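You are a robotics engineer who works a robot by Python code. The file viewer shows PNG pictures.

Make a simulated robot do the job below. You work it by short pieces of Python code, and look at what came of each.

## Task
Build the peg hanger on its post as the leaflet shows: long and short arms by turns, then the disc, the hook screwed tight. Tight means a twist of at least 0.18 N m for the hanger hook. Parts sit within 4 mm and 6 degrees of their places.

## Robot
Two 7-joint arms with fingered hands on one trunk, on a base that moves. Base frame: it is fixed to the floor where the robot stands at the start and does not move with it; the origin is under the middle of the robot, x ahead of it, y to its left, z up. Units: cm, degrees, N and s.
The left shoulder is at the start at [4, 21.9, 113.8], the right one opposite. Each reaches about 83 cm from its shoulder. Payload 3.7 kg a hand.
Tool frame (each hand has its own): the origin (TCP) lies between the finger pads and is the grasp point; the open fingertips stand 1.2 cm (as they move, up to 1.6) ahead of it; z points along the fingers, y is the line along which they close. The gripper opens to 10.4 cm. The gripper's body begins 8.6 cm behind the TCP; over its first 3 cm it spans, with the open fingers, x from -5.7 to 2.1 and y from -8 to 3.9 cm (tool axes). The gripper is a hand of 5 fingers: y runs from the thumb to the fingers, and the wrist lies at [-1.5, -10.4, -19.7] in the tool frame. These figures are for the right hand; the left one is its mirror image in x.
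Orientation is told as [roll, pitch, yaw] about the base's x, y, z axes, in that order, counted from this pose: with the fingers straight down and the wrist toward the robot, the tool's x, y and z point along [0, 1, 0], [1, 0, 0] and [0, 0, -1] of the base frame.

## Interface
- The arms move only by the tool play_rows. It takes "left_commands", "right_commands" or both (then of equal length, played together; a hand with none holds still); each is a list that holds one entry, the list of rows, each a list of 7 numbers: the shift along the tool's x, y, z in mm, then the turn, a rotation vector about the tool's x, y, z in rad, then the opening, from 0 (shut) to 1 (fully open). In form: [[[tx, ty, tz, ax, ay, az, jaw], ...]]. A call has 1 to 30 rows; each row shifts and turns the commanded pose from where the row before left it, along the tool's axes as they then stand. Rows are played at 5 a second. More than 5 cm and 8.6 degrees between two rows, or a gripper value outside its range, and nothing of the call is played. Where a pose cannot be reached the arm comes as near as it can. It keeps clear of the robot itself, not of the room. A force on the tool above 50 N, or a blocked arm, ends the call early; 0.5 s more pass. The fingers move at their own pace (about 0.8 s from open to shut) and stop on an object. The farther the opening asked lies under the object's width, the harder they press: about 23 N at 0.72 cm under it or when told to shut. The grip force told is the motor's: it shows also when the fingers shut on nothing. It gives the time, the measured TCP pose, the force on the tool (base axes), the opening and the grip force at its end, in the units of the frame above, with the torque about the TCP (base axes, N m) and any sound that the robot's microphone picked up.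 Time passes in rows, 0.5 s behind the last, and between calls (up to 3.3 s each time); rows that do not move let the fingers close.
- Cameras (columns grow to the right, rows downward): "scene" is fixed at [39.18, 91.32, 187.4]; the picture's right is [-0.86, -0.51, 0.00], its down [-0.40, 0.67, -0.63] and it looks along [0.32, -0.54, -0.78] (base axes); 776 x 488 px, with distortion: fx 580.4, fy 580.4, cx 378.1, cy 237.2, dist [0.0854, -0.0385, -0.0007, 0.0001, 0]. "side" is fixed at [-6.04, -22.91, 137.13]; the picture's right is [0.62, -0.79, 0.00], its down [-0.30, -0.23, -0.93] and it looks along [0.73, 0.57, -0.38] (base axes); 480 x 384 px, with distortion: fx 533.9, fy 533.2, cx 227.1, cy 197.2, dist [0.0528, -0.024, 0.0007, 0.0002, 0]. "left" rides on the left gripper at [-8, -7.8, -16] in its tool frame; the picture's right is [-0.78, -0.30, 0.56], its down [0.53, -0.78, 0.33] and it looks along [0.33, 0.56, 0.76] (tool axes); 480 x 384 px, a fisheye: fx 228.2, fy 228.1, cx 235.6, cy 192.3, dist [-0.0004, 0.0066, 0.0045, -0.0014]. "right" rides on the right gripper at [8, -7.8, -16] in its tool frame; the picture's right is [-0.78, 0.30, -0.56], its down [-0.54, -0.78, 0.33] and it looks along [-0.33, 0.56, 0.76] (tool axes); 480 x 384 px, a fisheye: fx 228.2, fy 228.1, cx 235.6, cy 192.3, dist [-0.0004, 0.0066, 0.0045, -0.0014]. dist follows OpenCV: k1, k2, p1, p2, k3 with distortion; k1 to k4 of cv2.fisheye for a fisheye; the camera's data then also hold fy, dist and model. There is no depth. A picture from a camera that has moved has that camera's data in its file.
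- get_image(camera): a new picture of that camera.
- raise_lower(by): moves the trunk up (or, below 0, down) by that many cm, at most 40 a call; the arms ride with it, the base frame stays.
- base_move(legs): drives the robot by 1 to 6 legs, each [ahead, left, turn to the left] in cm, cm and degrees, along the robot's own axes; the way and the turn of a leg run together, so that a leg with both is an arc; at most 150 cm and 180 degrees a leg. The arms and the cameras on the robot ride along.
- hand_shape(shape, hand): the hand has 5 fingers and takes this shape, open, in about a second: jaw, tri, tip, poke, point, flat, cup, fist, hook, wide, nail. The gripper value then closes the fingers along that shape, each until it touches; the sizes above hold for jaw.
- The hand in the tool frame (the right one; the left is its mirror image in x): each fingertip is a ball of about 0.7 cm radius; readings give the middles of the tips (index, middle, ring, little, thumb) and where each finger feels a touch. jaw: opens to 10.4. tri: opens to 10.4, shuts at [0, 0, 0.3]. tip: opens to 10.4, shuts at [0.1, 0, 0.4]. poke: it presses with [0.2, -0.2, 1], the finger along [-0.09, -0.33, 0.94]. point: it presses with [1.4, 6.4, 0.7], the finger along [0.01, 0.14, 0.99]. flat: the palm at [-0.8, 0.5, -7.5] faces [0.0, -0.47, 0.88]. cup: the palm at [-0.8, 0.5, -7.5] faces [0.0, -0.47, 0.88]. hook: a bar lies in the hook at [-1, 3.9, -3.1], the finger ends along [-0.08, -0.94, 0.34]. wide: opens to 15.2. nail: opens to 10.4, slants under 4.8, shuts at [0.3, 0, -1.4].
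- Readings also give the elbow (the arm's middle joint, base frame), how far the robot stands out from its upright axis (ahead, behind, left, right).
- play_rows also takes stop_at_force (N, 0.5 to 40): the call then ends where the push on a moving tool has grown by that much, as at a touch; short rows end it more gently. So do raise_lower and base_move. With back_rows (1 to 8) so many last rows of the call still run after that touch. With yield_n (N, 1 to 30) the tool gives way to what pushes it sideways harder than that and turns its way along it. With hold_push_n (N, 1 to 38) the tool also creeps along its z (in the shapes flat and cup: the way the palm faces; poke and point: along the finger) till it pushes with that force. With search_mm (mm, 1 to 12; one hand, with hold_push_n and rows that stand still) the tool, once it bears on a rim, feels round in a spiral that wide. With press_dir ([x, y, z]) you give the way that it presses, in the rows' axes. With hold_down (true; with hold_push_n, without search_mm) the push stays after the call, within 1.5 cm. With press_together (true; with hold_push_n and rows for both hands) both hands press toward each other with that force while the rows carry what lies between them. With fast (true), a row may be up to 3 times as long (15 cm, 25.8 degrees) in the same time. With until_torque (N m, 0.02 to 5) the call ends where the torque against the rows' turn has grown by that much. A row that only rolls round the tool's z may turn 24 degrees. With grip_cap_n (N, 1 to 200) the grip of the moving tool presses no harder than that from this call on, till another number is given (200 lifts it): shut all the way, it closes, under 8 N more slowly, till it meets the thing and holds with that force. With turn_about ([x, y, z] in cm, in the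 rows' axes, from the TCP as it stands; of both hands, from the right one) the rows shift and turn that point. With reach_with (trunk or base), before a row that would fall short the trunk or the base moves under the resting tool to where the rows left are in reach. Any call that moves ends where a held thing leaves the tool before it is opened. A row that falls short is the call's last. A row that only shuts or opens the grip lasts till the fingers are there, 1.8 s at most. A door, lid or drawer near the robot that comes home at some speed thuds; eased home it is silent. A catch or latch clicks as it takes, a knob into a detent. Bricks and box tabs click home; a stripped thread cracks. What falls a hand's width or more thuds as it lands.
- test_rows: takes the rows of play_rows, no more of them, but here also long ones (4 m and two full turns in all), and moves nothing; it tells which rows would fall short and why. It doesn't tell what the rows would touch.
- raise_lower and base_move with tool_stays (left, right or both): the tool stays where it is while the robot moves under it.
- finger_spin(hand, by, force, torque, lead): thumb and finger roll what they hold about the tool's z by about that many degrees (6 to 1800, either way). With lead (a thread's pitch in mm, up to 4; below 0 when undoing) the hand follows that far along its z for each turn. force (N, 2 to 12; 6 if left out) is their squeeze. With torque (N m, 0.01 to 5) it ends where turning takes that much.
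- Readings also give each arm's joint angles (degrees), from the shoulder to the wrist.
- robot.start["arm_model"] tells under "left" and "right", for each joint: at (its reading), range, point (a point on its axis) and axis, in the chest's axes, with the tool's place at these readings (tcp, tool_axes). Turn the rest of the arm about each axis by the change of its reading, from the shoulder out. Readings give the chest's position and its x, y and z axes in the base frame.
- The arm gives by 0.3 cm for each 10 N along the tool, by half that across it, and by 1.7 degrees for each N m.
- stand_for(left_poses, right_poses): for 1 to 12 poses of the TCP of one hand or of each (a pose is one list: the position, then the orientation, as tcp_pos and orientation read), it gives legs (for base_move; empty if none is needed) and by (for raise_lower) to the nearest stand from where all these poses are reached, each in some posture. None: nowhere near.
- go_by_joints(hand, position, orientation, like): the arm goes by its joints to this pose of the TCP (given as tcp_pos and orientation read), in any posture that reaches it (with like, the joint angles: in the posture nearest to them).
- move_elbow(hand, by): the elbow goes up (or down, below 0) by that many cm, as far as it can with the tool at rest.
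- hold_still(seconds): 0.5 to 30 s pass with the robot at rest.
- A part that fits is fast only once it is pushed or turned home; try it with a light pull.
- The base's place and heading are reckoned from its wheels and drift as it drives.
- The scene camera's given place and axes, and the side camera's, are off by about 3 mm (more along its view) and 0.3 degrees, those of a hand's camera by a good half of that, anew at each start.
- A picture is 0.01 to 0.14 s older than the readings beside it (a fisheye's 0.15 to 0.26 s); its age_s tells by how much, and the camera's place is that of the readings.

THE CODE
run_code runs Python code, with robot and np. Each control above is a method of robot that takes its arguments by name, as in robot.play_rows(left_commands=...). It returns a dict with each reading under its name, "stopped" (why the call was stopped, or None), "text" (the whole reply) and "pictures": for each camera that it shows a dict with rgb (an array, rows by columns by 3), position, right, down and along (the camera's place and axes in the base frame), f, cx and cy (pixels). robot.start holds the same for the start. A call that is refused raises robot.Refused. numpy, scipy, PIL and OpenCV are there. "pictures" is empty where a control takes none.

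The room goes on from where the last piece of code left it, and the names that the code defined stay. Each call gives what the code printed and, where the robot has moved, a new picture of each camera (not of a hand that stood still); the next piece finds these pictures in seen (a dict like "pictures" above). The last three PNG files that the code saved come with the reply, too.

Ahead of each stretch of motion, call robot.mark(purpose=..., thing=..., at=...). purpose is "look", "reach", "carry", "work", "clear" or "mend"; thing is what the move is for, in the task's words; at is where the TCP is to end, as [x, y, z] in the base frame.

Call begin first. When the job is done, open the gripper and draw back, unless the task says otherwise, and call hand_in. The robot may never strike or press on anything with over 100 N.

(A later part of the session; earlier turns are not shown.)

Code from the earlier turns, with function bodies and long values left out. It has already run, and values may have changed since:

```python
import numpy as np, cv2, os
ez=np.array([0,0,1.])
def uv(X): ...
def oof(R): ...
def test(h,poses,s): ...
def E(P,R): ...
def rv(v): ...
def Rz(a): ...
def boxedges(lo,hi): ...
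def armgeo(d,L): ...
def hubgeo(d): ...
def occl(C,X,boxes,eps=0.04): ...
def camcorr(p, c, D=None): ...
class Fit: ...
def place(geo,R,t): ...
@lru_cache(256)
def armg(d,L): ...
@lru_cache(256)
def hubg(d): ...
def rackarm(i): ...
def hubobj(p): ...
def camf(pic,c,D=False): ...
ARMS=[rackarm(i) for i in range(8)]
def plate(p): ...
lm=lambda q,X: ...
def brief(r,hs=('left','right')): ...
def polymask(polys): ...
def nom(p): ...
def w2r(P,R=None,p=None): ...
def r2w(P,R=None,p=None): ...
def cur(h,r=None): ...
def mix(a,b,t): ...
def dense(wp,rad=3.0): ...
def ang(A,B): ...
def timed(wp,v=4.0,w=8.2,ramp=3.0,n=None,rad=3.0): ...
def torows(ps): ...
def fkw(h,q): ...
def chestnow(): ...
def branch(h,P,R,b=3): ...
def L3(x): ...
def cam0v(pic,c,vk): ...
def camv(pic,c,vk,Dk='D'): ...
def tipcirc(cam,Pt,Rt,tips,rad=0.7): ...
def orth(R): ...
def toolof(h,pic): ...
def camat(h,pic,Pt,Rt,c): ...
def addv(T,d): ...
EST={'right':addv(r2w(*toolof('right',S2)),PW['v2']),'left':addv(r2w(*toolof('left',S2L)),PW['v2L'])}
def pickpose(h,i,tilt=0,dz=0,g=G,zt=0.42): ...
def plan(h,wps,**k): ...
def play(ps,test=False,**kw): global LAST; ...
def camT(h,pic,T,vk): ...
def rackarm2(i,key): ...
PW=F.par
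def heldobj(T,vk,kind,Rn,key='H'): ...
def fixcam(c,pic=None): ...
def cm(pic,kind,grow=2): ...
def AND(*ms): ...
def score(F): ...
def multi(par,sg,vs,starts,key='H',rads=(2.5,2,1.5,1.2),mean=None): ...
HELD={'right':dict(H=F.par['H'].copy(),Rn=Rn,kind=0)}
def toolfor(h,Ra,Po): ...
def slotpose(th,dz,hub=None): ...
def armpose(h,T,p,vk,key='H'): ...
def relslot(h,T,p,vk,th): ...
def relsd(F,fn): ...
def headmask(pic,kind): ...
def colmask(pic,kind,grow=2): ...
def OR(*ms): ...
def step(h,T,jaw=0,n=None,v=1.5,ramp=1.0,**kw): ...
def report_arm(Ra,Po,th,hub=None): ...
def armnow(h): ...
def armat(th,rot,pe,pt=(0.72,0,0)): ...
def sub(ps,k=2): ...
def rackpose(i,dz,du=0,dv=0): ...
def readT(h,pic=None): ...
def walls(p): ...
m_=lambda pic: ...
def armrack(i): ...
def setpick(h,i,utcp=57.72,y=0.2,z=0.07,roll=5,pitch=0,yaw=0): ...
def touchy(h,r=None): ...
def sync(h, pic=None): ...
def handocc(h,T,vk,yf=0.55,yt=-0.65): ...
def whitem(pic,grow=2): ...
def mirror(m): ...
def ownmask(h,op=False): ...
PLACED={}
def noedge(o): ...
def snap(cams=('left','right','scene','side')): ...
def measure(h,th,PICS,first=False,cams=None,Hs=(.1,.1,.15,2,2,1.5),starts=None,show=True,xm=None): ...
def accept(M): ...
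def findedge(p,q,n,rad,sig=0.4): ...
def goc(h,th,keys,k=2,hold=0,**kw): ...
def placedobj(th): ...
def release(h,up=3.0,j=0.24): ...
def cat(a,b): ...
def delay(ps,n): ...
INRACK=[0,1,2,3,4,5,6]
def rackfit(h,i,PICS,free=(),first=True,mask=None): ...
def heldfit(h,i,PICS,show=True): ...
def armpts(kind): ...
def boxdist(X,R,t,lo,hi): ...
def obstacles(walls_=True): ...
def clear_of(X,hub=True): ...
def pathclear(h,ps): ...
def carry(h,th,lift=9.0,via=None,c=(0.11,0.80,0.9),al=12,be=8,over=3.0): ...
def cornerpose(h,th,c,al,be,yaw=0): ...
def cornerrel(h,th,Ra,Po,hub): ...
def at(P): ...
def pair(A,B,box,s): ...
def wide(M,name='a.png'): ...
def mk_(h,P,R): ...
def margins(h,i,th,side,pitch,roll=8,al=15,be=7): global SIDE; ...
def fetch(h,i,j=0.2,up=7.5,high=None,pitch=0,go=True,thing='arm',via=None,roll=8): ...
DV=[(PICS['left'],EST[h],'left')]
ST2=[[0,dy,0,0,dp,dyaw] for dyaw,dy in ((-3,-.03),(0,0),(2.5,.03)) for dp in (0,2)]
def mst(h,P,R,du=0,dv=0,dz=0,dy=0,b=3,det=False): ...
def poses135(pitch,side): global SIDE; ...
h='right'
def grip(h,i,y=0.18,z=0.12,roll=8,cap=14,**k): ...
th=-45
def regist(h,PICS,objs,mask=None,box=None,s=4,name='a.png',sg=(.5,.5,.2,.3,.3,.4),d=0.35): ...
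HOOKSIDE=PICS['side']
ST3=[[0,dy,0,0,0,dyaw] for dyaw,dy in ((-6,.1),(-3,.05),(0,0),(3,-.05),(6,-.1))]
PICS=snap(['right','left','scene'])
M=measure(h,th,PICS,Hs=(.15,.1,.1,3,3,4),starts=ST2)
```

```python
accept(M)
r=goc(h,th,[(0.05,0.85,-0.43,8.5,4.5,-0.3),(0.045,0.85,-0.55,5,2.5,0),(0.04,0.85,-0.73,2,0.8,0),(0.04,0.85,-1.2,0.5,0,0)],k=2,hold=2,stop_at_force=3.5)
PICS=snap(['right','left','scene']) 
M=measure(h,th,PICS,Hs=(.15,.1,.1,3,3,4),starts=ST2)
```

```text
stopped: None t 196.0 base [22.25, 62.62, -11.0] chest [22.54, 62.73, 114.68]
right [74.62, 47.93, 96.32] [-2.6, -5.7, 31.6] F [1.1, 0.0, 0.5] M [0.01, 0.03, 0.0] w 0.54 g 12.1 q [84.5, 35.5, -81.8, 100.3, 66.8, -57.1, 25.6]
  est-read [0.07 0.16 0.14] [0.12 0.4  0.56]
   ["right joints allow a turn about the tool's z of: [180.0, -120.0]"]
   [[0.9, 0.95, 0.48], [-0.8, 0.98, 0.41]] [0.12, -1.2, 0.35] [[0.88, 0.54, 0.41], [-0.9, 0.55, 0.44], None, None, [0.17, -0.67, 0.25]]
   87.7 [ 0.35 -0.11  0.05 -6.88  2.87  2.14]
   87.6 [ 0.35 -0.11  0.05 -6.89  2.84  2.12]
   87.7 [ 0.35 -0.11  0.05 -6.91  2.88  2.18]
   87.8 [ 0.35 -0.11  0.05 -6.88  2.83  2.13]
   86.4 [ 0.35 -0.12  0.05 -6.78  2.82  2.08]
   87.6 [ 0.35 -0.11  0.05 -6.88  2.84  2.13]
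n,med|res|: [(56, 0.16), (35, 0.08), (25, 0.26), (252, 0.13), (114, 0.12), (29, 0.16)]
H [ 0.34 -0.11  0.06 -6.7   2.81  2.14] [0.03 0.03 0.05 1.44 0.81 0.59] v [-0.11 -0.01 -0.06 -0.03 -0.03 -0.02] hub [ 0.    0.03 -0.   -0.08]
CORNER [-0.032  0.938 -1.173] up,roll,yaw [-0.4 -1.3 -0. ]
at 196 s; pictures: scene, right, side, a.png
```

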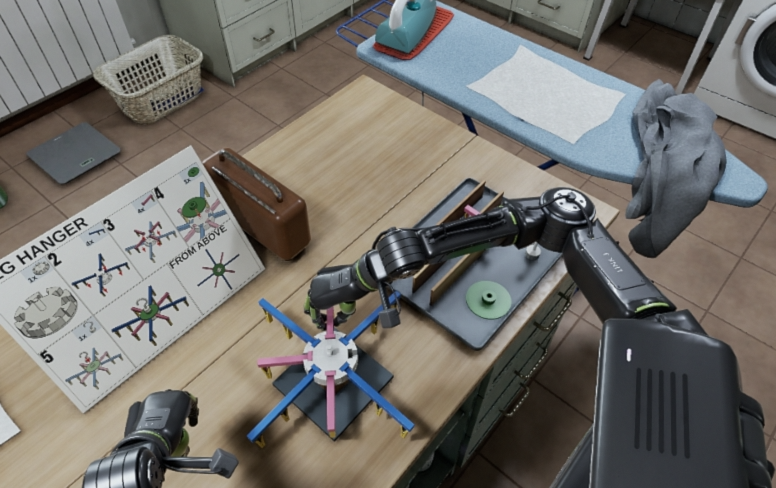

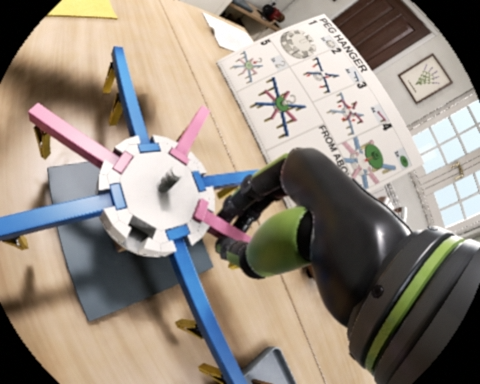

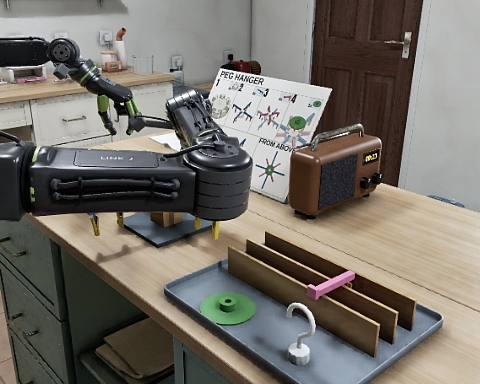

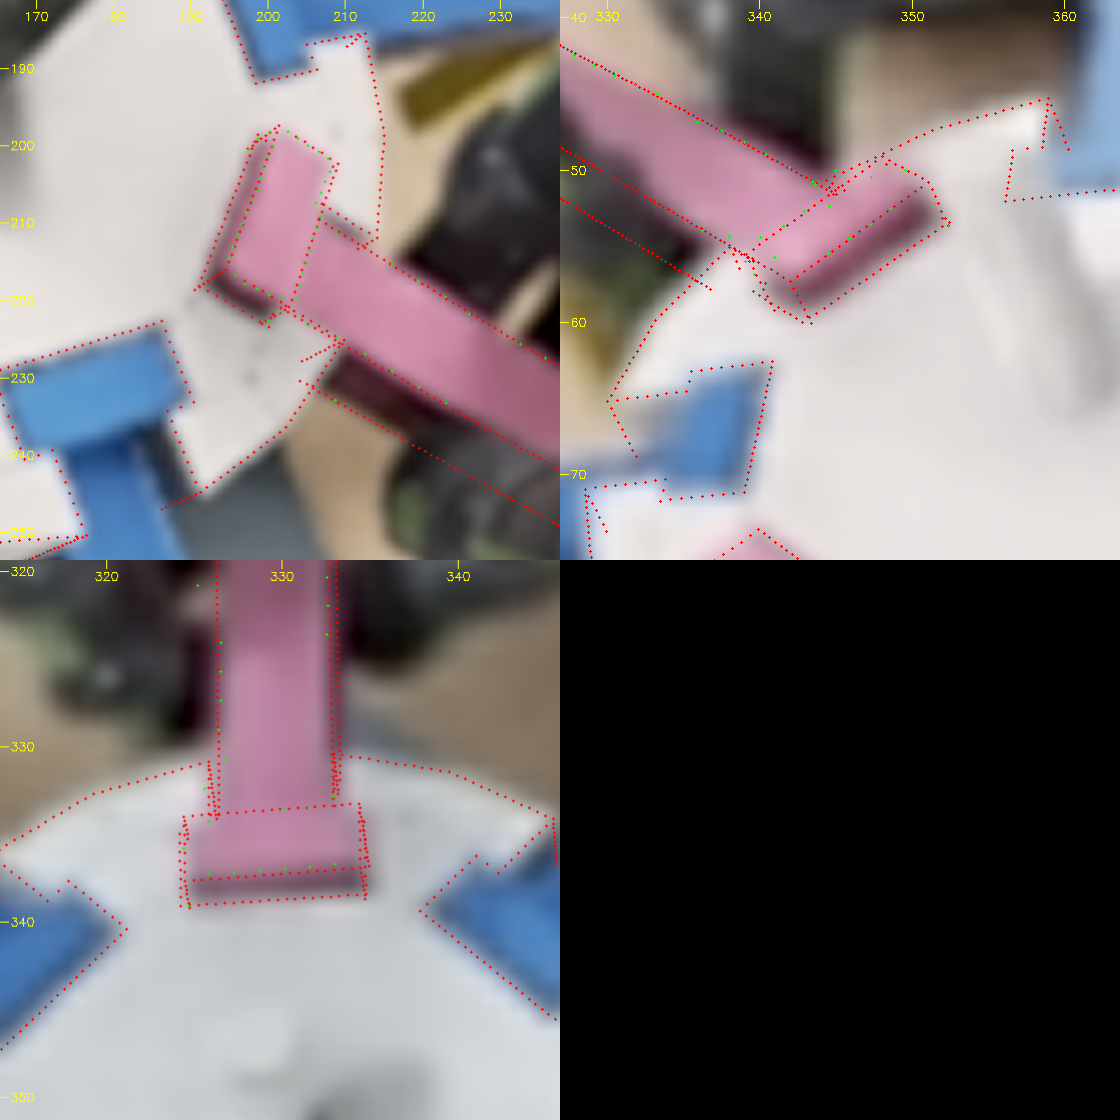

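```python
accept(M)
r=goc(h,th,[(0.01,0.90,-1.55,0.3,-0.3,0),(0.01,0.90,-1.83,0.5,0,0)],k=2,hold=2,stop_at_force=3.5)
PICS=snap(['right','left','scene']) 
M=measure(h,th,PICS,Hs=(.15,.1,.1,3,3,4),starts=ST2)
```

```text
stopped: None t 197.4 base [22.25, 62.61, -11.0] chest [22.51, 62.74, 114.68]
right [74.73, 47.9, 95.94] [-3.3, -7.1, 31.7] F [0.1, -0.1, 0.5] M [0.02, -0.03, -0.02] w 0.54 g 11.9 q [83.4, 36.1, -81.9, 101.4, 64.3, -55.7, 26.6]
  est-read [-0.11  0.17 -0.12] [-0.1   0.33  0.52]
   ["right joints allow a turn about the tool's z of: [170.0, -160.0]"]
   [[0.9, 0.95, 0.48], [-0.8, 0.98, 0.41]] [0.12, -1.2, 0.35] [[0.91, 0.54, 0.39], [-0.83, 0.59, 0.41], None, None, [0.1, -0.73, 0.34]]
   92.5 [ 0.43 -0.09  0.04 -4.72  3.91  1.84]
   92.5 [ 0.44 -0.09  0.04 -4.71  3.93  1.8 ]
   92.4 [ 0.44 -0.08  0.04 -4.27  3.95  1.71]
   92.4 [ 0.44 -0.08  0.04 -4.27  3.96  1.72]
   92.5 [ 0.43 -0.09  0.04 -4.75  3.89  1.88]
   92.4 [ 0.44 -0.08  0.04 -4.27  3.96  1.7 ]
n,med|res|: [(51, 0.23), (31, 0.17), (21, 0.25), (264, 0.12), (120, 0.14), (30, 0.18)]
H [ 0.39 -0.11  0.05 -6.89  3.03  2.59] [0.04 0.03 0.05 1.47 0.92 0.67] v [-0.02  0.03  0.11  0.12 -0.   -0.05] hub [-0.    0.04  0.    0.13]
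CORNER [-0.039  0.942 -1.692] up,roll,yaw [ 0.2 -0.1 -0.3]
at 197 s; pictures: scene, right, side, a.png
```

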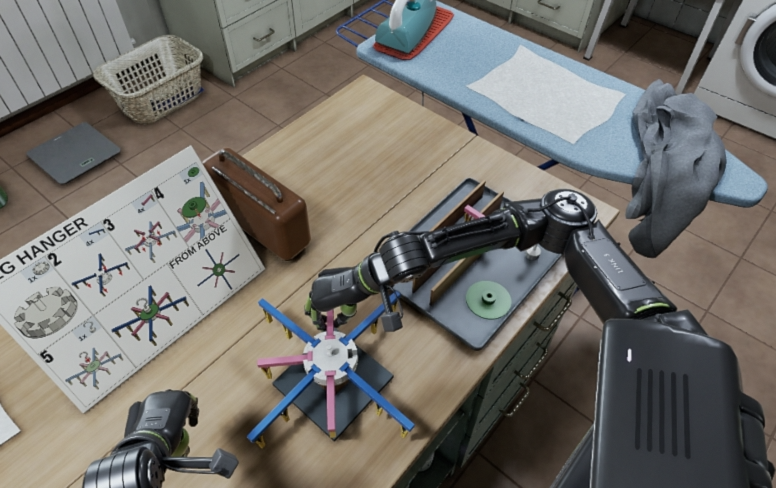

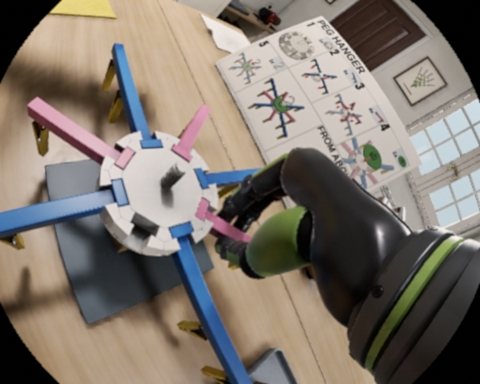

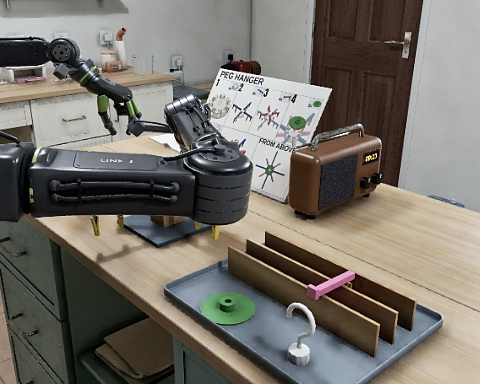

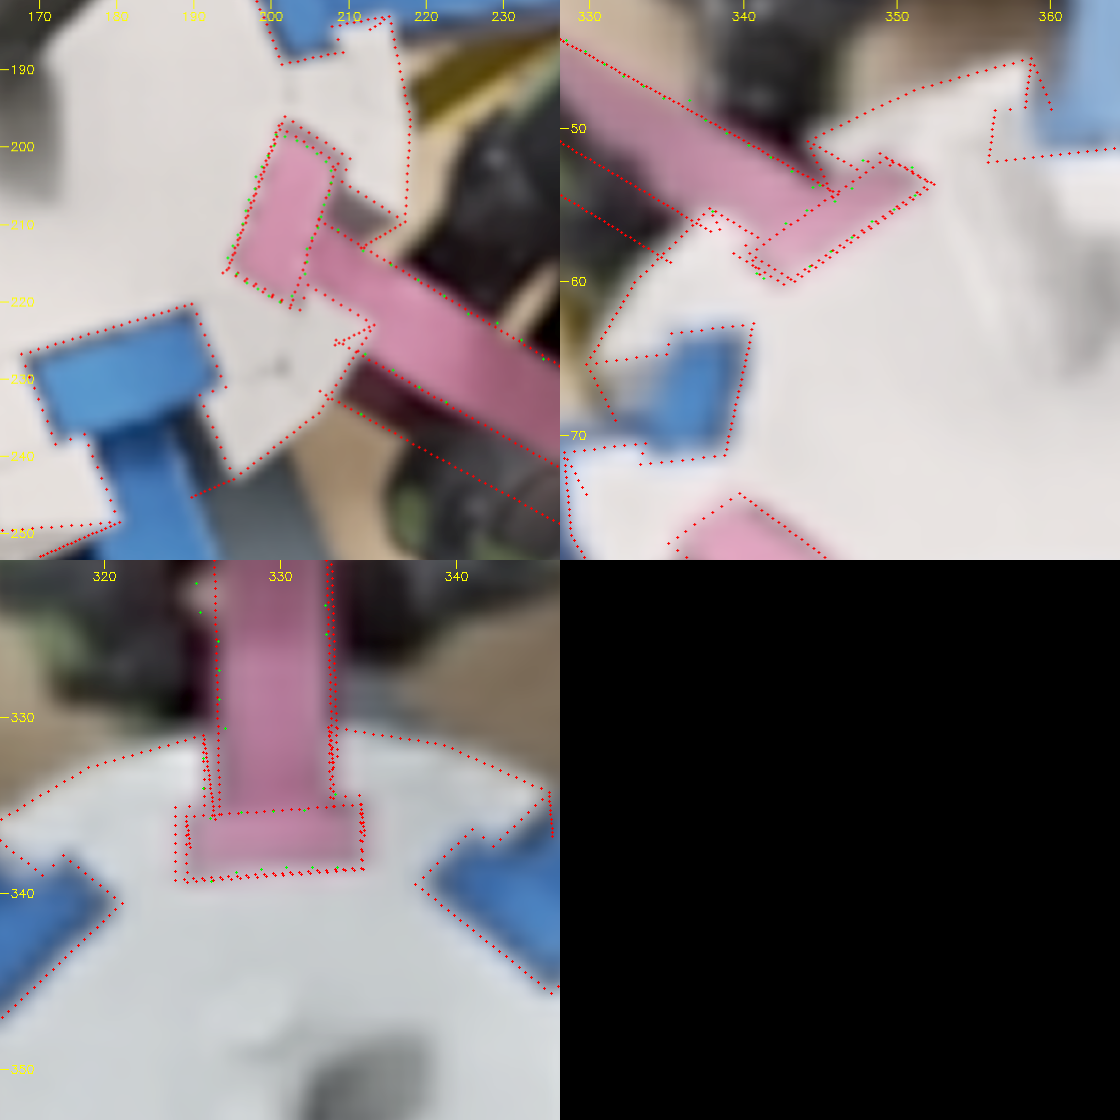

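```python
accept(M); PLACED[-45]=1
pic,T5,_=DV[-1]; par=dict(PW); par['v']=np.zeros(6)
vv=[(pic,camT('right',pic,T5,'v'),[ARMS[5]],cm(pic,1,2)),(HOOKSIDE,fixcam('side',HOOKSIDE),[ARMS[5]],cm(HOOKSIDE,1,1))]
F=multi(par,{'a5':[.3,.8,5]},vv,[[0,d,y] for d in (0,.4,.8) for y in (0,)],key='a5',rads=(4,3,2,1.5)); print(F.par['a5']-PW['a5']); PW['a5']=F.par['a5'].copy()
ps=fetch(h,5,j=0.24,up=6,thing='last short arm in the rack',high=99.5,pitch=-3)
PICS=snap(['right','scene'])
p,T=rackfit(h,5,PICS,free=(5,))
```

```text
132.3 [ 56.73  10.08 -12.79]
   132.3 [ 56.73  10.08 -12.79]
   52.3 [56.74 10.03 -4.31]
[ 0.04582244  0.26771368 -1.12065665]
[64.3 61.6 96. ] [-3.2 -7.  32.2] 0.24 59
[64.3 61.6 98.4] [-3.2 -7.  32.2] 0.24 59
[ 63.6  57.5 101.8] [-2.6 -6.9 36.6] 0.24 61
[ 62.5  50.4 101.4] [-1.5 -6.8 44.2] 0.24 60
[ 61.4  43.3 100.9] [-0.4 -6.8 51.9] 0.24 52
[ 60.3  36.3 100.5] [ 0.7 -7.  59.5] 0.24 42
[ 59.2  29.2 100.1] [ 1.7 -7.4 67.1] 0.24 30
[58.  22.1 99.6] [ 2.7 -7.8 74.7] 0.24 18
[57.7 20.  96. ] [ 3. -8. 77.] 0.24 15
17 rows; every row is in reach
stopped: None t 198.3 base [22.25, 62.61, -11.0] chest [22.5, 62.75, 114.68]
right [74.51, 47.97, 95.89] [-3.3, -7.0, 31.7] F [0.6, -0.6, 0.0] M [0.0, 0.01, 0.02] w 2.35 g 0.0 q [83.5, 36.0, -81.9, 101.4, 64.3, -55.9, 26.8]
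  est-read [0.1  0.13 0.15] [0.06 0.01 0.14]
   ["right joints allow a turn about the tool's z of: [170.0, -160.0]"]
stopped: None t 202.8 base [22.25, 62.61, -11.0] chest [22.31, 62.63, 114.1]
right [60.39, 8.5, 95.19] [3.2, -8.1, 76.4] F [1.0, 0.4, 0.2] M [-0.02, -0.02, 0.01] w 2.59 g 0.1 q [79.1, 55.9, -64.2, 38.2, 117.3, -108.7, -97.0]
  est-read [-0.13  0.04  0.21] [-0.14 -0.15  0.24]
   ["right joints allow a turn about the tool's z of: [250.0, -10.0]"]
   153.2 [ 0.24  0.19  0.09  0.27 -0.15  0.09]
   153.2 [ 0.24  0.19  0.09  0.27 -0.15  0.09]
   90.1 [-0.06  0.28 -0.02  0.47 -0.15 -0.75]
   153.2 [ 0.24  0.19  0.09  0.27 -0.15  0.09]
   93.9 [ 0.05 -0.5   0.24  0.39  0.11  0.13]
n,med|res|: [(209, 0.17), (40, 0.09)]
v [ 0.22  0.22  0.17  0.14  0.01 -0.02] [0.02 0.03 0.05 0.15 0.21 0.07] [(5, array([ 0.05,  0.08, -0.15]))]
at 203 s; pictures: scene, right, side, a.png
```

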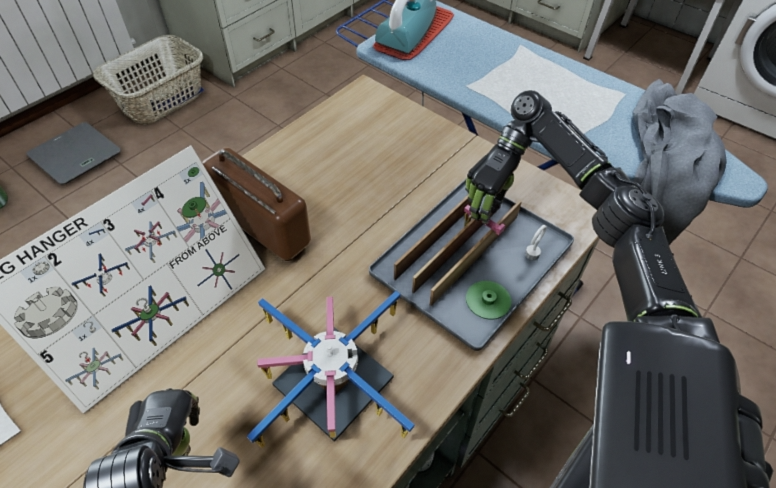

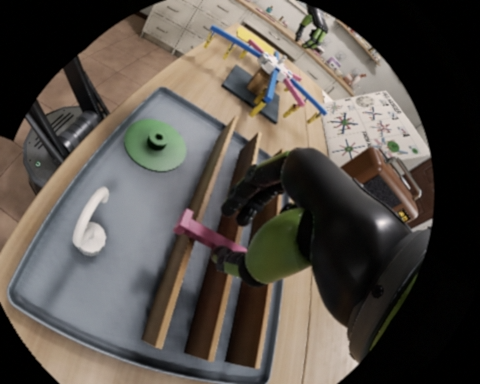

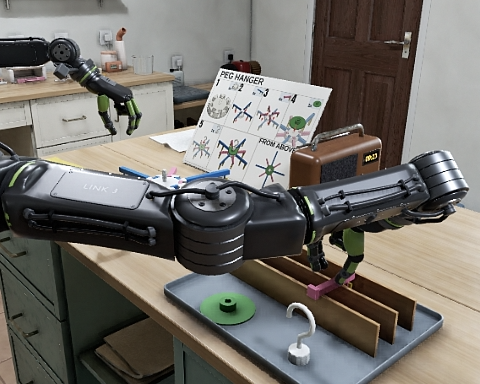

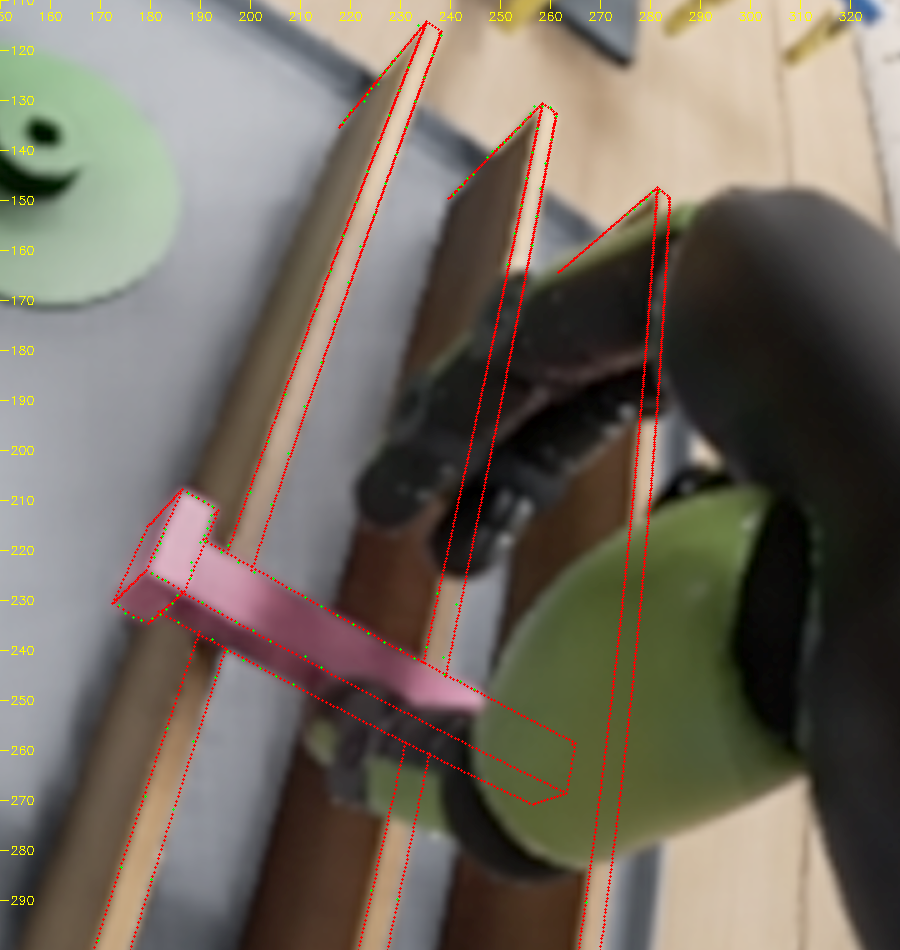

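```python
EST[h]=addv(T,p['v']); PW['a5']=p['a5'].copy()
DV.append((PICS['right'],EST[h],'right'))
r=grip(h,5,y=0.0,pitch=-3,cap=12)
PICS=snap(['right','scene'])
H,T=heldfit(h,5,PICS); DV.append((PICS['right'],T,'right'))
```

```text
stopped: None t 205.8 base [22.25, 62.61, -11.0] chest [22.31, 62.62, 114.1]
right [60.25, 8.5, 92.82] [3.2, -8.1, 76.4] F [-0.4, -0.2, -0.1] M [-0.01, -0.02, 0.01] w 0.98 g 12.4 q [75.7, 56.1, -63.6, 38.6, 117.5, -106.5, -98.9]
  est-read [0.06 0.29 0.41] [-0.14 -0.15  0.09]
   ["right joints allow a turn about the tool's z of: [260.0, -10.0]"]
[[0.88, 0.9, 0.46], [-0.88, 0.95, 0.3], [-2.47, -0.63, -5.7], [-3.64, -0.84, -6.44], [0.04, -1.39, 0.25]] [[0.76, 0.3, 0.27], [-0.88, 0.36, 0.19], None, None, [-0.05, -0.84, 0.3]]
v [-0.    0.06 -0.14  0.17  0.08  0.13] H [ 0.16 -0.25 -0.05 -8.76 -2.88  3.44] score 42 touch y -0.26
at 206 s; pictures: scene, right, side, a.png
```

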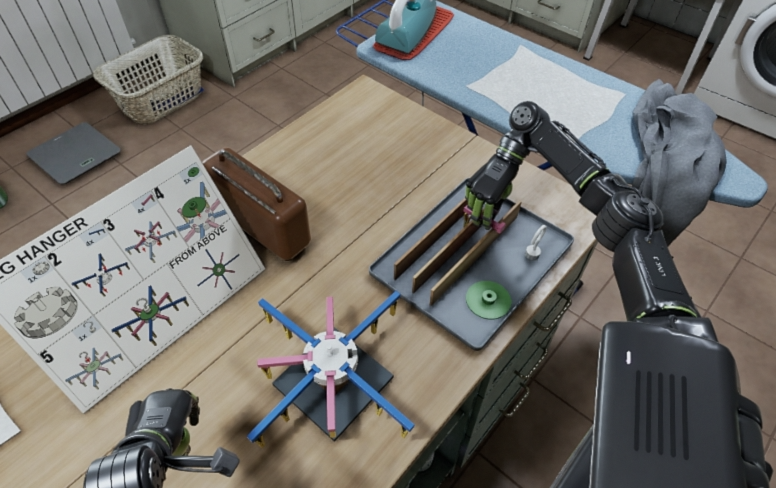

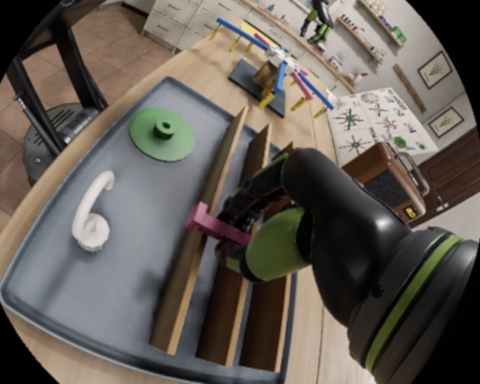

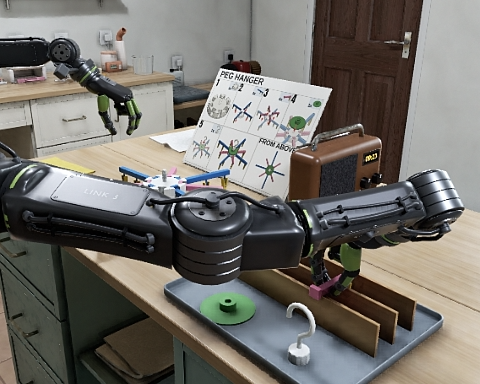

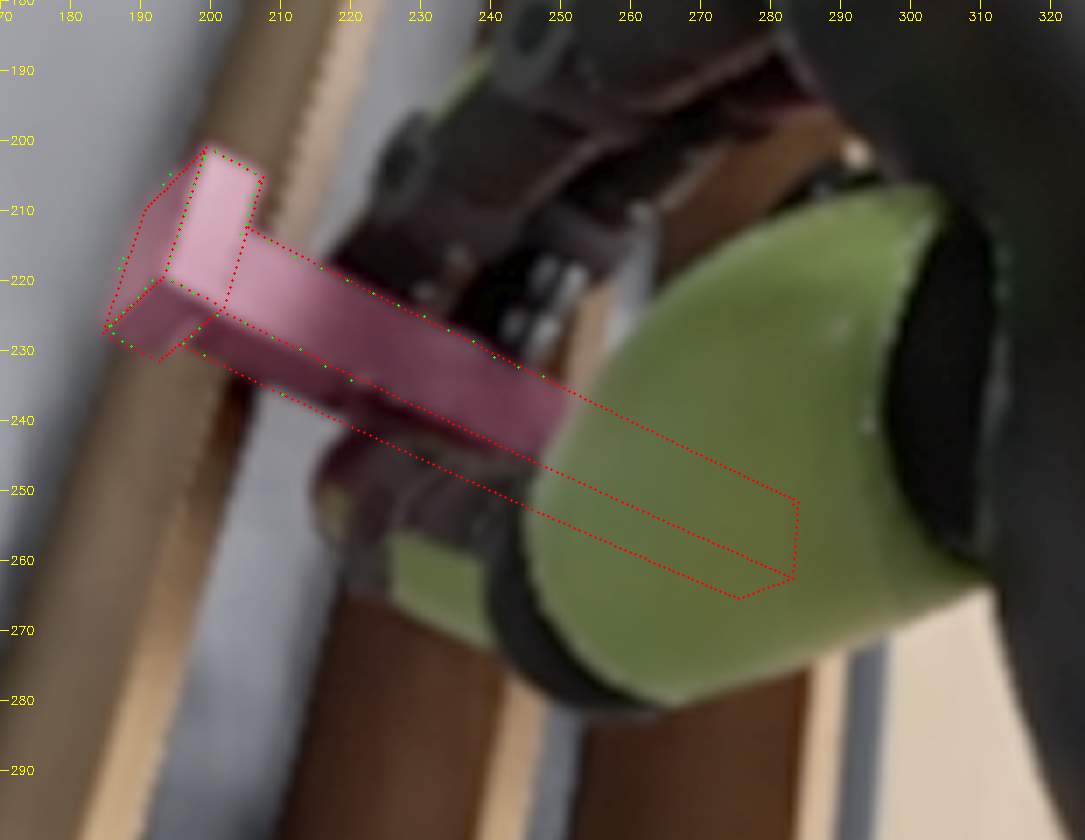

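```python
HELD[h]['H']=H; HELD[h]['H'][5]=2.5; EST[h]=T; INRACK.remove(5); sync(h); th=-135
P,R=EST[h]; Pe,Re=toolfor(h,*cornerpose(h,th,(0.18,0.77,0.65),15,6,-0.3))
ps=plan(h,[(P+7.5*ez,R,0,2.0),(Pe+4.3*ez,Re,0,2.5),(Pe,Re,0)],v=3.8,w=8.2,ramp=3); print(pathclear(h,ps)); print([mk_(h,x[0],x[1]) for x in ps])
for x in ps[::2]: print(np.round(np.r_[uv(x[0])],1), np.round(oof(x[1]),1))
r=play({h:ps+sub([ps[-1],toolfor(h,*cornerpose(h,th,(0,.88,-1.8),0,0))+(0,)],4)[1:]},test=True)
```

```text
[0.  0.3 0.6 1.1 1.1 1.1 1.1 1.7 2.6 2.7 2.8 2.9 3.  3.1 3.2 3.4 3.5 3.6 3.8 3.9 4.1 4.3 4.6 4.7 4.7 4.8 4.9 5.1 5.2 5.5 5.4 5.  5.  5.3 5.7 5.5 5.1 4.8 4.6
 3.7 2.9 2.2 1.3 1.  0.6]
[17, 17, 16, 13, 22, 30, 37, 45, 53, 58, 57, 53, 47, 41, 34, 31, 28, 26, 24, 20, 15, 15, 15]
[57.7 20.3 93.1] [ 3.2 -8.1 76.8]
[57.7 20.3 95.6] [ 3.2 -8.1 76.8]
[ 57.6  22.4 100.7] [ 2.4 -7.5 70.4]
[ 57.2  27.3 101.1] [ 0.1 -6.3 54.5]
[ 56.9  32.3 101.4] [-2.4 -5.9 38.6]
[ 56.6  37.3 101.8] [-4.9 -6.1 22.7]
[ 56.2  42.3 102.1] [-7.3 -7.   6.8]
[ 55.9  47.3 102.5] [-9.4 -8.5 -9.1]
[ 55.5  52.3 102.8] [-10.9 -10.5 -25. ]
[ 55.2  57.3 103.2] [-11.9 -12.8 -40.9]
[ 54.9  61.5 101.7] [-12.1 -15.  -54.6]
[54.9 61.5 99.2] [-12.1 -15.  -54.7]
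26 rows; every row is in reach
at 206 s; pictures: scene, side
```

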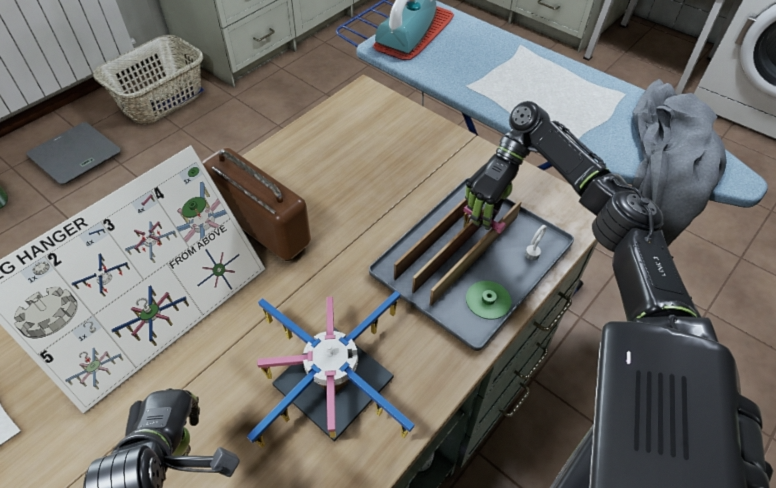

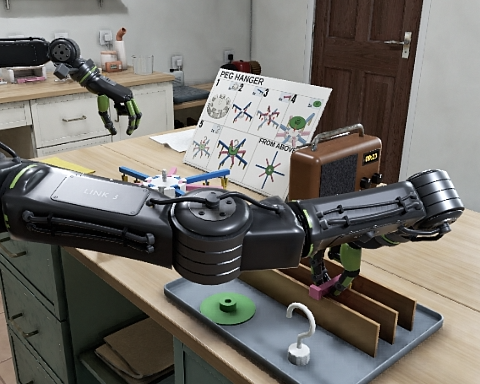

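```python
robot.mark(purpose='carry',thing='last short arm to its hub slot',at=at(toolfor(h,*cornerpose(h,th,(0,.885,-1.71),0,0))[0]))
r=play({h:ps+[ps[-1]]})
print(r['right_fingertips'],r['right_touch'],r['right_elbow'])
PICS=snap(['right','left','scene','side']) 
M=measure(h,th,PICS,first=True,Hs=(.15,.12,.12,4,4,5),starts=ST3)
```

```text
stopped: None t 211.5 base [22.25, 62.61, -11.0] chest [22.47, 62.98, 113.84]
right [65.11, 49.38, 98.79] [-12.1, -15.6, -54.7] F [-0.1, -0.1, 0.1] M [0.0, 0.03, 0.03] w 0.77 g 12.5 q [114.2, -1.0, -112.0, 98.4, 83.3, -111.5, 131.6]
  est-read [0.28 0.45 0.42] [ 0.49  0.36 -0.34]
   ["right joints allow a turn about the tool's z of: [60.0, -270.0]"]
[[0.87, 0.79, 0.38], [-0.88, 0.95, 0.3], [-2.48, -0.47, -6.63], [-3.72, -0.52, -7.08], [-0.07, -1.27, 0.33]] [[0.84, 0.27, 0.43], [-0.9, 0.42, 0.22], None, None, [0.02, -0.78, 0.28]] [50.63, 37.09, 126.15]
   136.8 [-0.38 -0.32 -0.34 -0.73 -0.36  0.38]
   33.7 [ 0.05 -0.3  -0.39 -0.61  0.13 -0.1 ]
   135.6 [-0.38 -0.32 -0.34 -0.74 -0.35  0.37]
   135.6 [-0.38 -0.32 -0.34 -0.74 -0.35  0.37]
   136.8 [-0.38 -0.32 -0.34 -0.73 -0.36  0.38]
   112.6 [ 0.28 -0.26 -0.23 -6.02 -3.22  1.87]
   112.6 [ 0.28 -0.26 -0.23 -6.02 -3.23  1.86]
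   112.6 [ 0.28 -0.26 -0.23 -6.02 -3.23  1.86]
   112.6 [ 0.28 -0.26 -0.23 -6.02 -3.24  1.85]
   92.8 [ 0.29 -0.26 -0.25 -5.38 -2.71  3.71]
n,med|res|: [(72, 0.17), (52, 0.11), (0, 0), (15, 0.13), (171, 0.14), (113, 0.14), (5, 0.23), (16, 0.31)]
H [ 0.25 -0.21 -0.12 -6.13 -3.41  1.76] [0.03 0.03 0.06 1.2  0.68 0.44] v [-0.36 -0.27 -0.27 -0.34 -0.04  0.07] hub [ 0.04 -0.02  0.   -0.34]
CORNER [0.573 0.662 0.358] up,roll,yaw [15.6  9.1 -0.2]
at 212 s; pictures: scene, right, side, a.png
```

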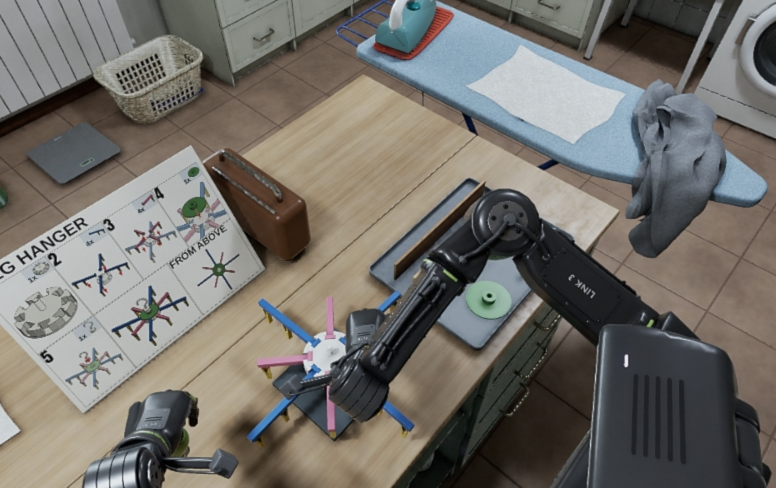

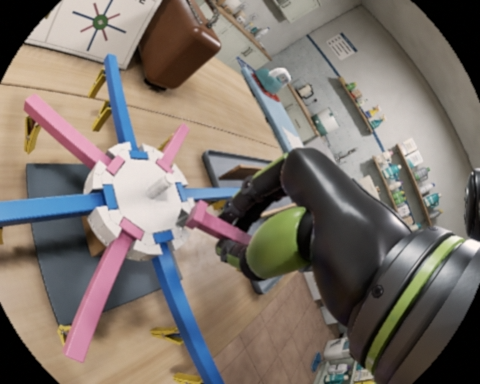

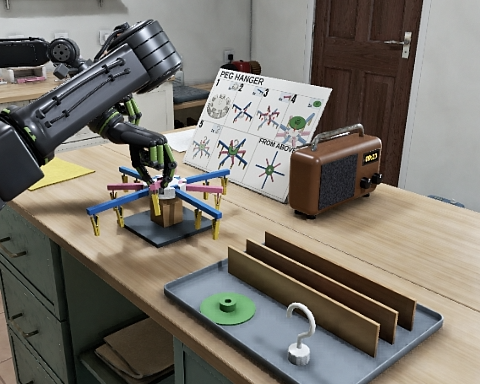

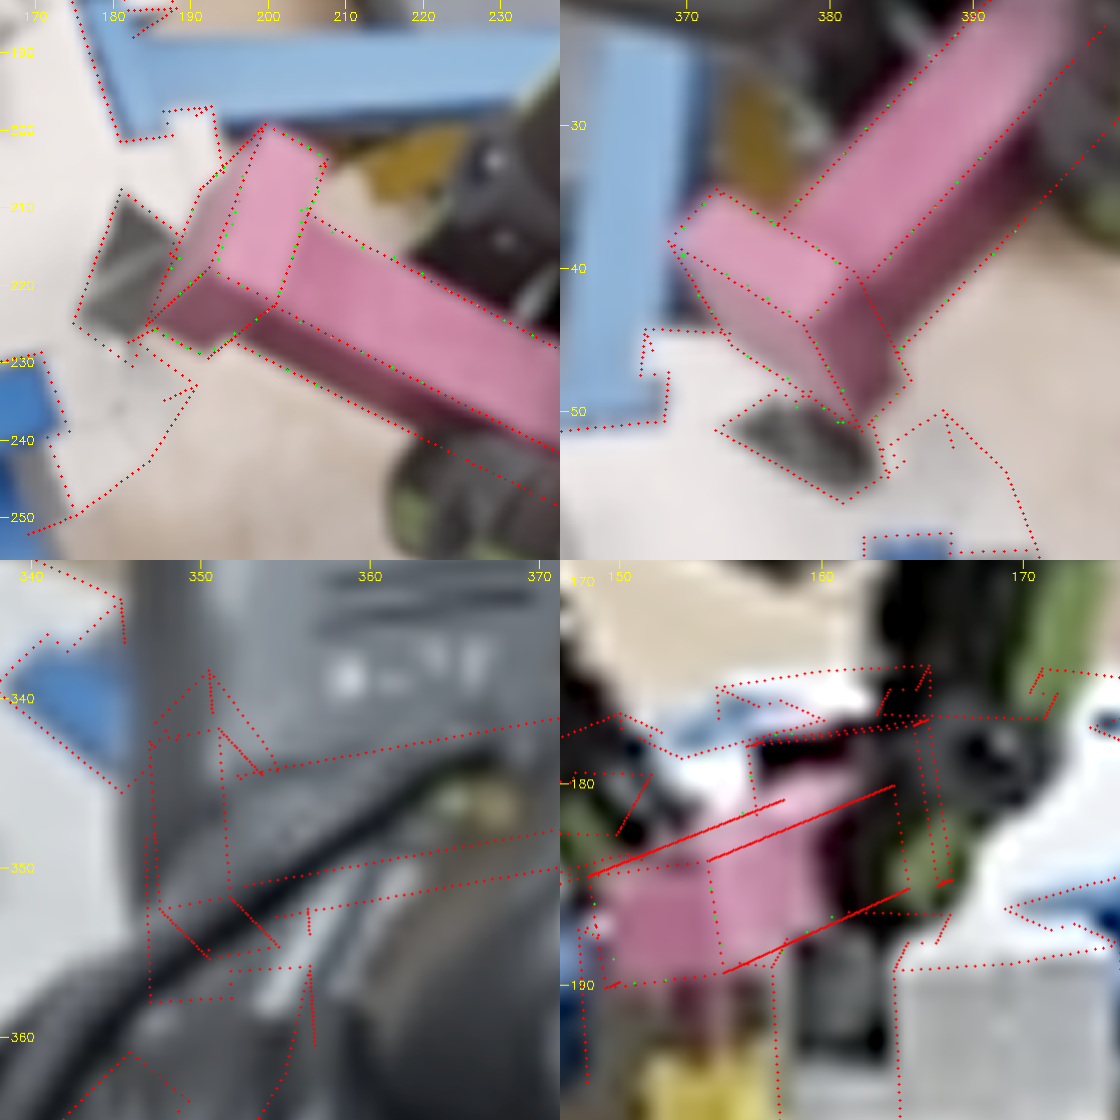

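```python
M=measure(h,th,PICS,first=True,cams=['right','left'],Hs=(.15,.12,.12,4,4,5),starts=ST3[1:4],show=False); accept(M)
r=goc(h,th,[(0.3,0.73,0.28,15.5,7.5,0),(0.19,0.76,0.04,15.5,7,0)],k=2,hold=2,stop_at_force=2.5)
PICS=snap(['right','left']) 
M=measure(h,th,PICS,Hs=(.15,.1,.1,3,3,4),starts=ST3[1:4])
```

```text
136.8 [-0.38 -0.32 -0.34 -0.73 -0.36  0.38]
   33.7 [ 0.05 -0.3  -0.39 -0.61  0.13 -0.1 ]
   135.6 [-0.38 -0.32 -0.34 -0.74 -0.35  0.37]
   135.6 [-0.38 -0.32 -0.34 -0.74 -0.35  0.37]
   136.8 [-0.38 -0.32 -0.34 -0.73 -0.36  0.38]
   95.7 [ 0.27 -0.24 -0.19 -6.04 -3.43  1.7 ]
   97.3 [ 0.27 -0.24 -0.19 -6.04 -3.37  1.73]
   97.2 [ 0.27 -0.24 -0.19 -6.07 -3.37  1.74]
n,med|res|: [(72, 0.16), (50, 0.1), (169, 0.17), (114, 0.14)]
H [ 0.24 -0.2  -0.09 -6.23 -3.45  1.72] [0.03 0.05 0.09 1.24 1.   0.65] v [-0.35 -0.33 -0.29 -0.46 -0.08  0.22] hub [ 0.05 -0.05 -0.   -0.2 ]
CORNER [0.597 0.623 0.314] up,roll,yaw [15.7  9.1 -0.1]
stopped: None t 212.9 base [22.25, 62.61, -11.0] chest [22.38, 62.89, 113.83]
right [65.47, 49.66, 98.45] [-11.7, -13.4, -55.4] F [0.7, 0.4, 0.0] M [0.0, 0.05, 0.03] w 0.72 g 11.5 q [115.3, -1.1, -113.2, 97.0, 85.2, -108.5, 130.7]
  est-read [-0.16  0.14  0.15] [-0.2   0.33  0.13]
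   ["right joints allow a turn about the tool's z of: [70.0, -260.0]"]
   [[0.87, 0.75, 0.4], [-0.91, 0.94, 0.36]] [-0.06, -1.32, 0.27] [[0.91, 0.3, 0.36], [-1.01, 0.38, 0.33], None, None, [0.0, -0.93, 0.27]]
   96.4 [ 0.24 -0.25 -0.16 -6.72 -2.08  1.86]
   96.4 [ 0.24 -0.25 -0.16 -6.72 -2.09  1.86]
   96.4 [ 0.24 -0.25 -0.16 -6.73 -2.08  1.86]
n,med|res|: [(73, 0.15), (52, 0.12), (175, 0.12), (105, 0.14)]
H [ 0.23 -0.22 -0.1  -6.62 -2.18  1.81] [0.03 0.04 0.08 1.19 0.96 0.69] v [ 0.16 -0.24 -0.02 -0.05 -0.15  0.01] hub [ 0.01 -0.02 -0.   -0.03]
CORNER [0.166 0.539 0.112] up,roll,yaw [14.1  6.7 -0.2]
at 213 s; pictures: scene, right, side, a.png
```

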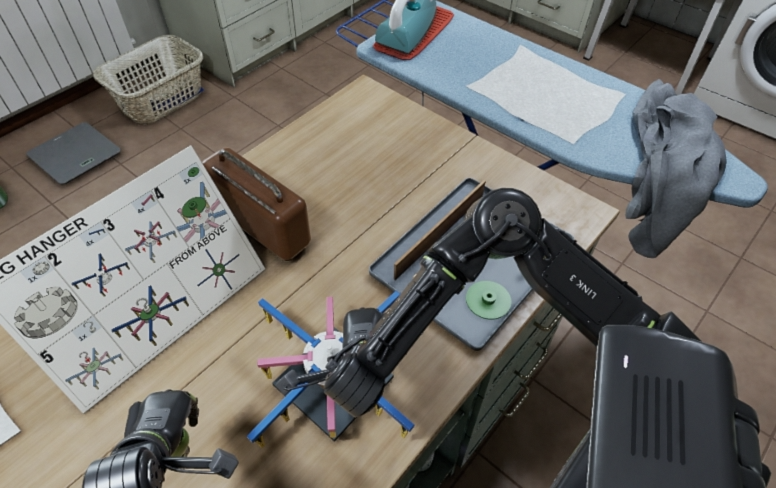

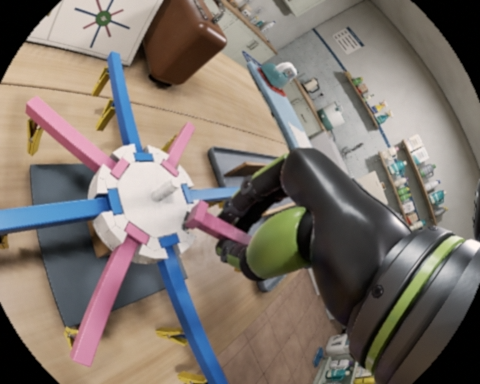

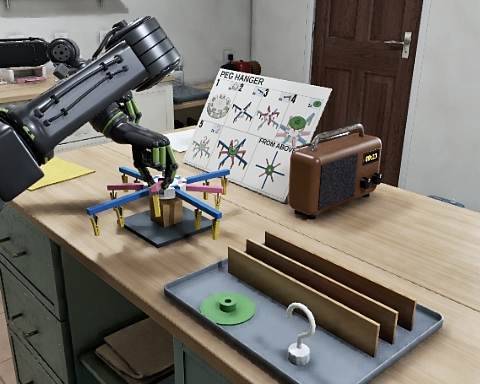

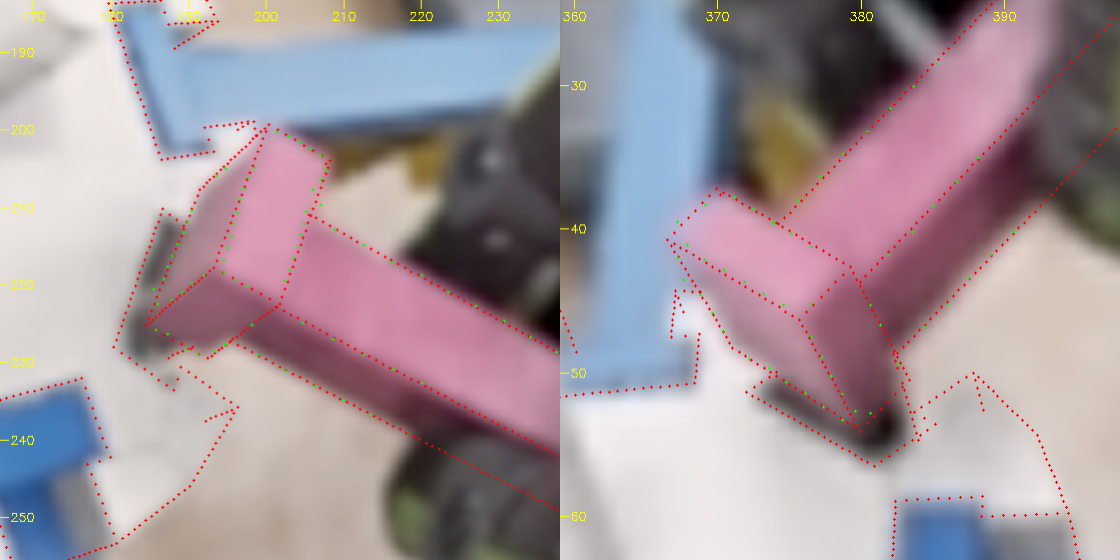

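```python
accept(M)
r=goc(h,th,[(0.18,0.75,0.07,15,7,0),(0.15,0.79,-0.11,15,7,0)],k=2,hold=1,stop_at_force=2.5)
PICS=snap(['right','left','side']) 
M=measure(h,th,PICS,Hs=(.15,.1,.1,3,3,4),starts=ST3[1:4])
```

```text
stopped: None t 214.1 base [22.25, 62.61, -11.0] chest [22.39, 62.89, 113.88]
right [65.57, 50.13, 98.42] [-12.8, -13.3, -55.3] F [-0.2, -0.3, -0.5] M [-0.02, 0.0, 0.01] w 0.72 g 12.4 q [112.9, -1.2, -111.1, 95.9, 83.6, -111.3, 129.8]
  est-read [-0.22 -0.32 -0.  ] [-0.43 -0.22  0.07]
   ["right joints allow a turn about the tool's z of: [70.0, -250.0]"]
   [[0.87, 0.75, 0.4], [-0.91, 0.94, 0.36]] [-0.06, -1.32, 0.27] [[0.9, 0.34, 0.44], [-0.99, 0.41, 0.33], None, None, [-0.03, -0.9, 0.32]]
   107.0 [ 0.36 -0.32 -0.28 -7.07 -0.87  2.42]
   107.0 [ 0.36 -0.32 -0.28 -7.09 -0.81  2.46]
   103.2 [ 0.35 -0.32 -0.27 -7.05 -0.94  2.39]
n,med|res|: [(84, 0.23), (52, 0.11), (17, 0.42), (165, 0.15), (104, 0.14), (15, 0.51)]
H [ 0.29 -0.26 -0.17 -6.86 -1.64  2.12] [0.03 0.03 0.06 1.14 0.78 0.51] v [0.04 0.11 0.05 0.14 0.23 0.18] hub [-0.01  0.    0.   -0.02]
CORNER [-0.027  0.955  0.012] up,roll,yaw [14.6  6.5 -0.6]
at 214 s; pictures: scene, right, side, a.png
```

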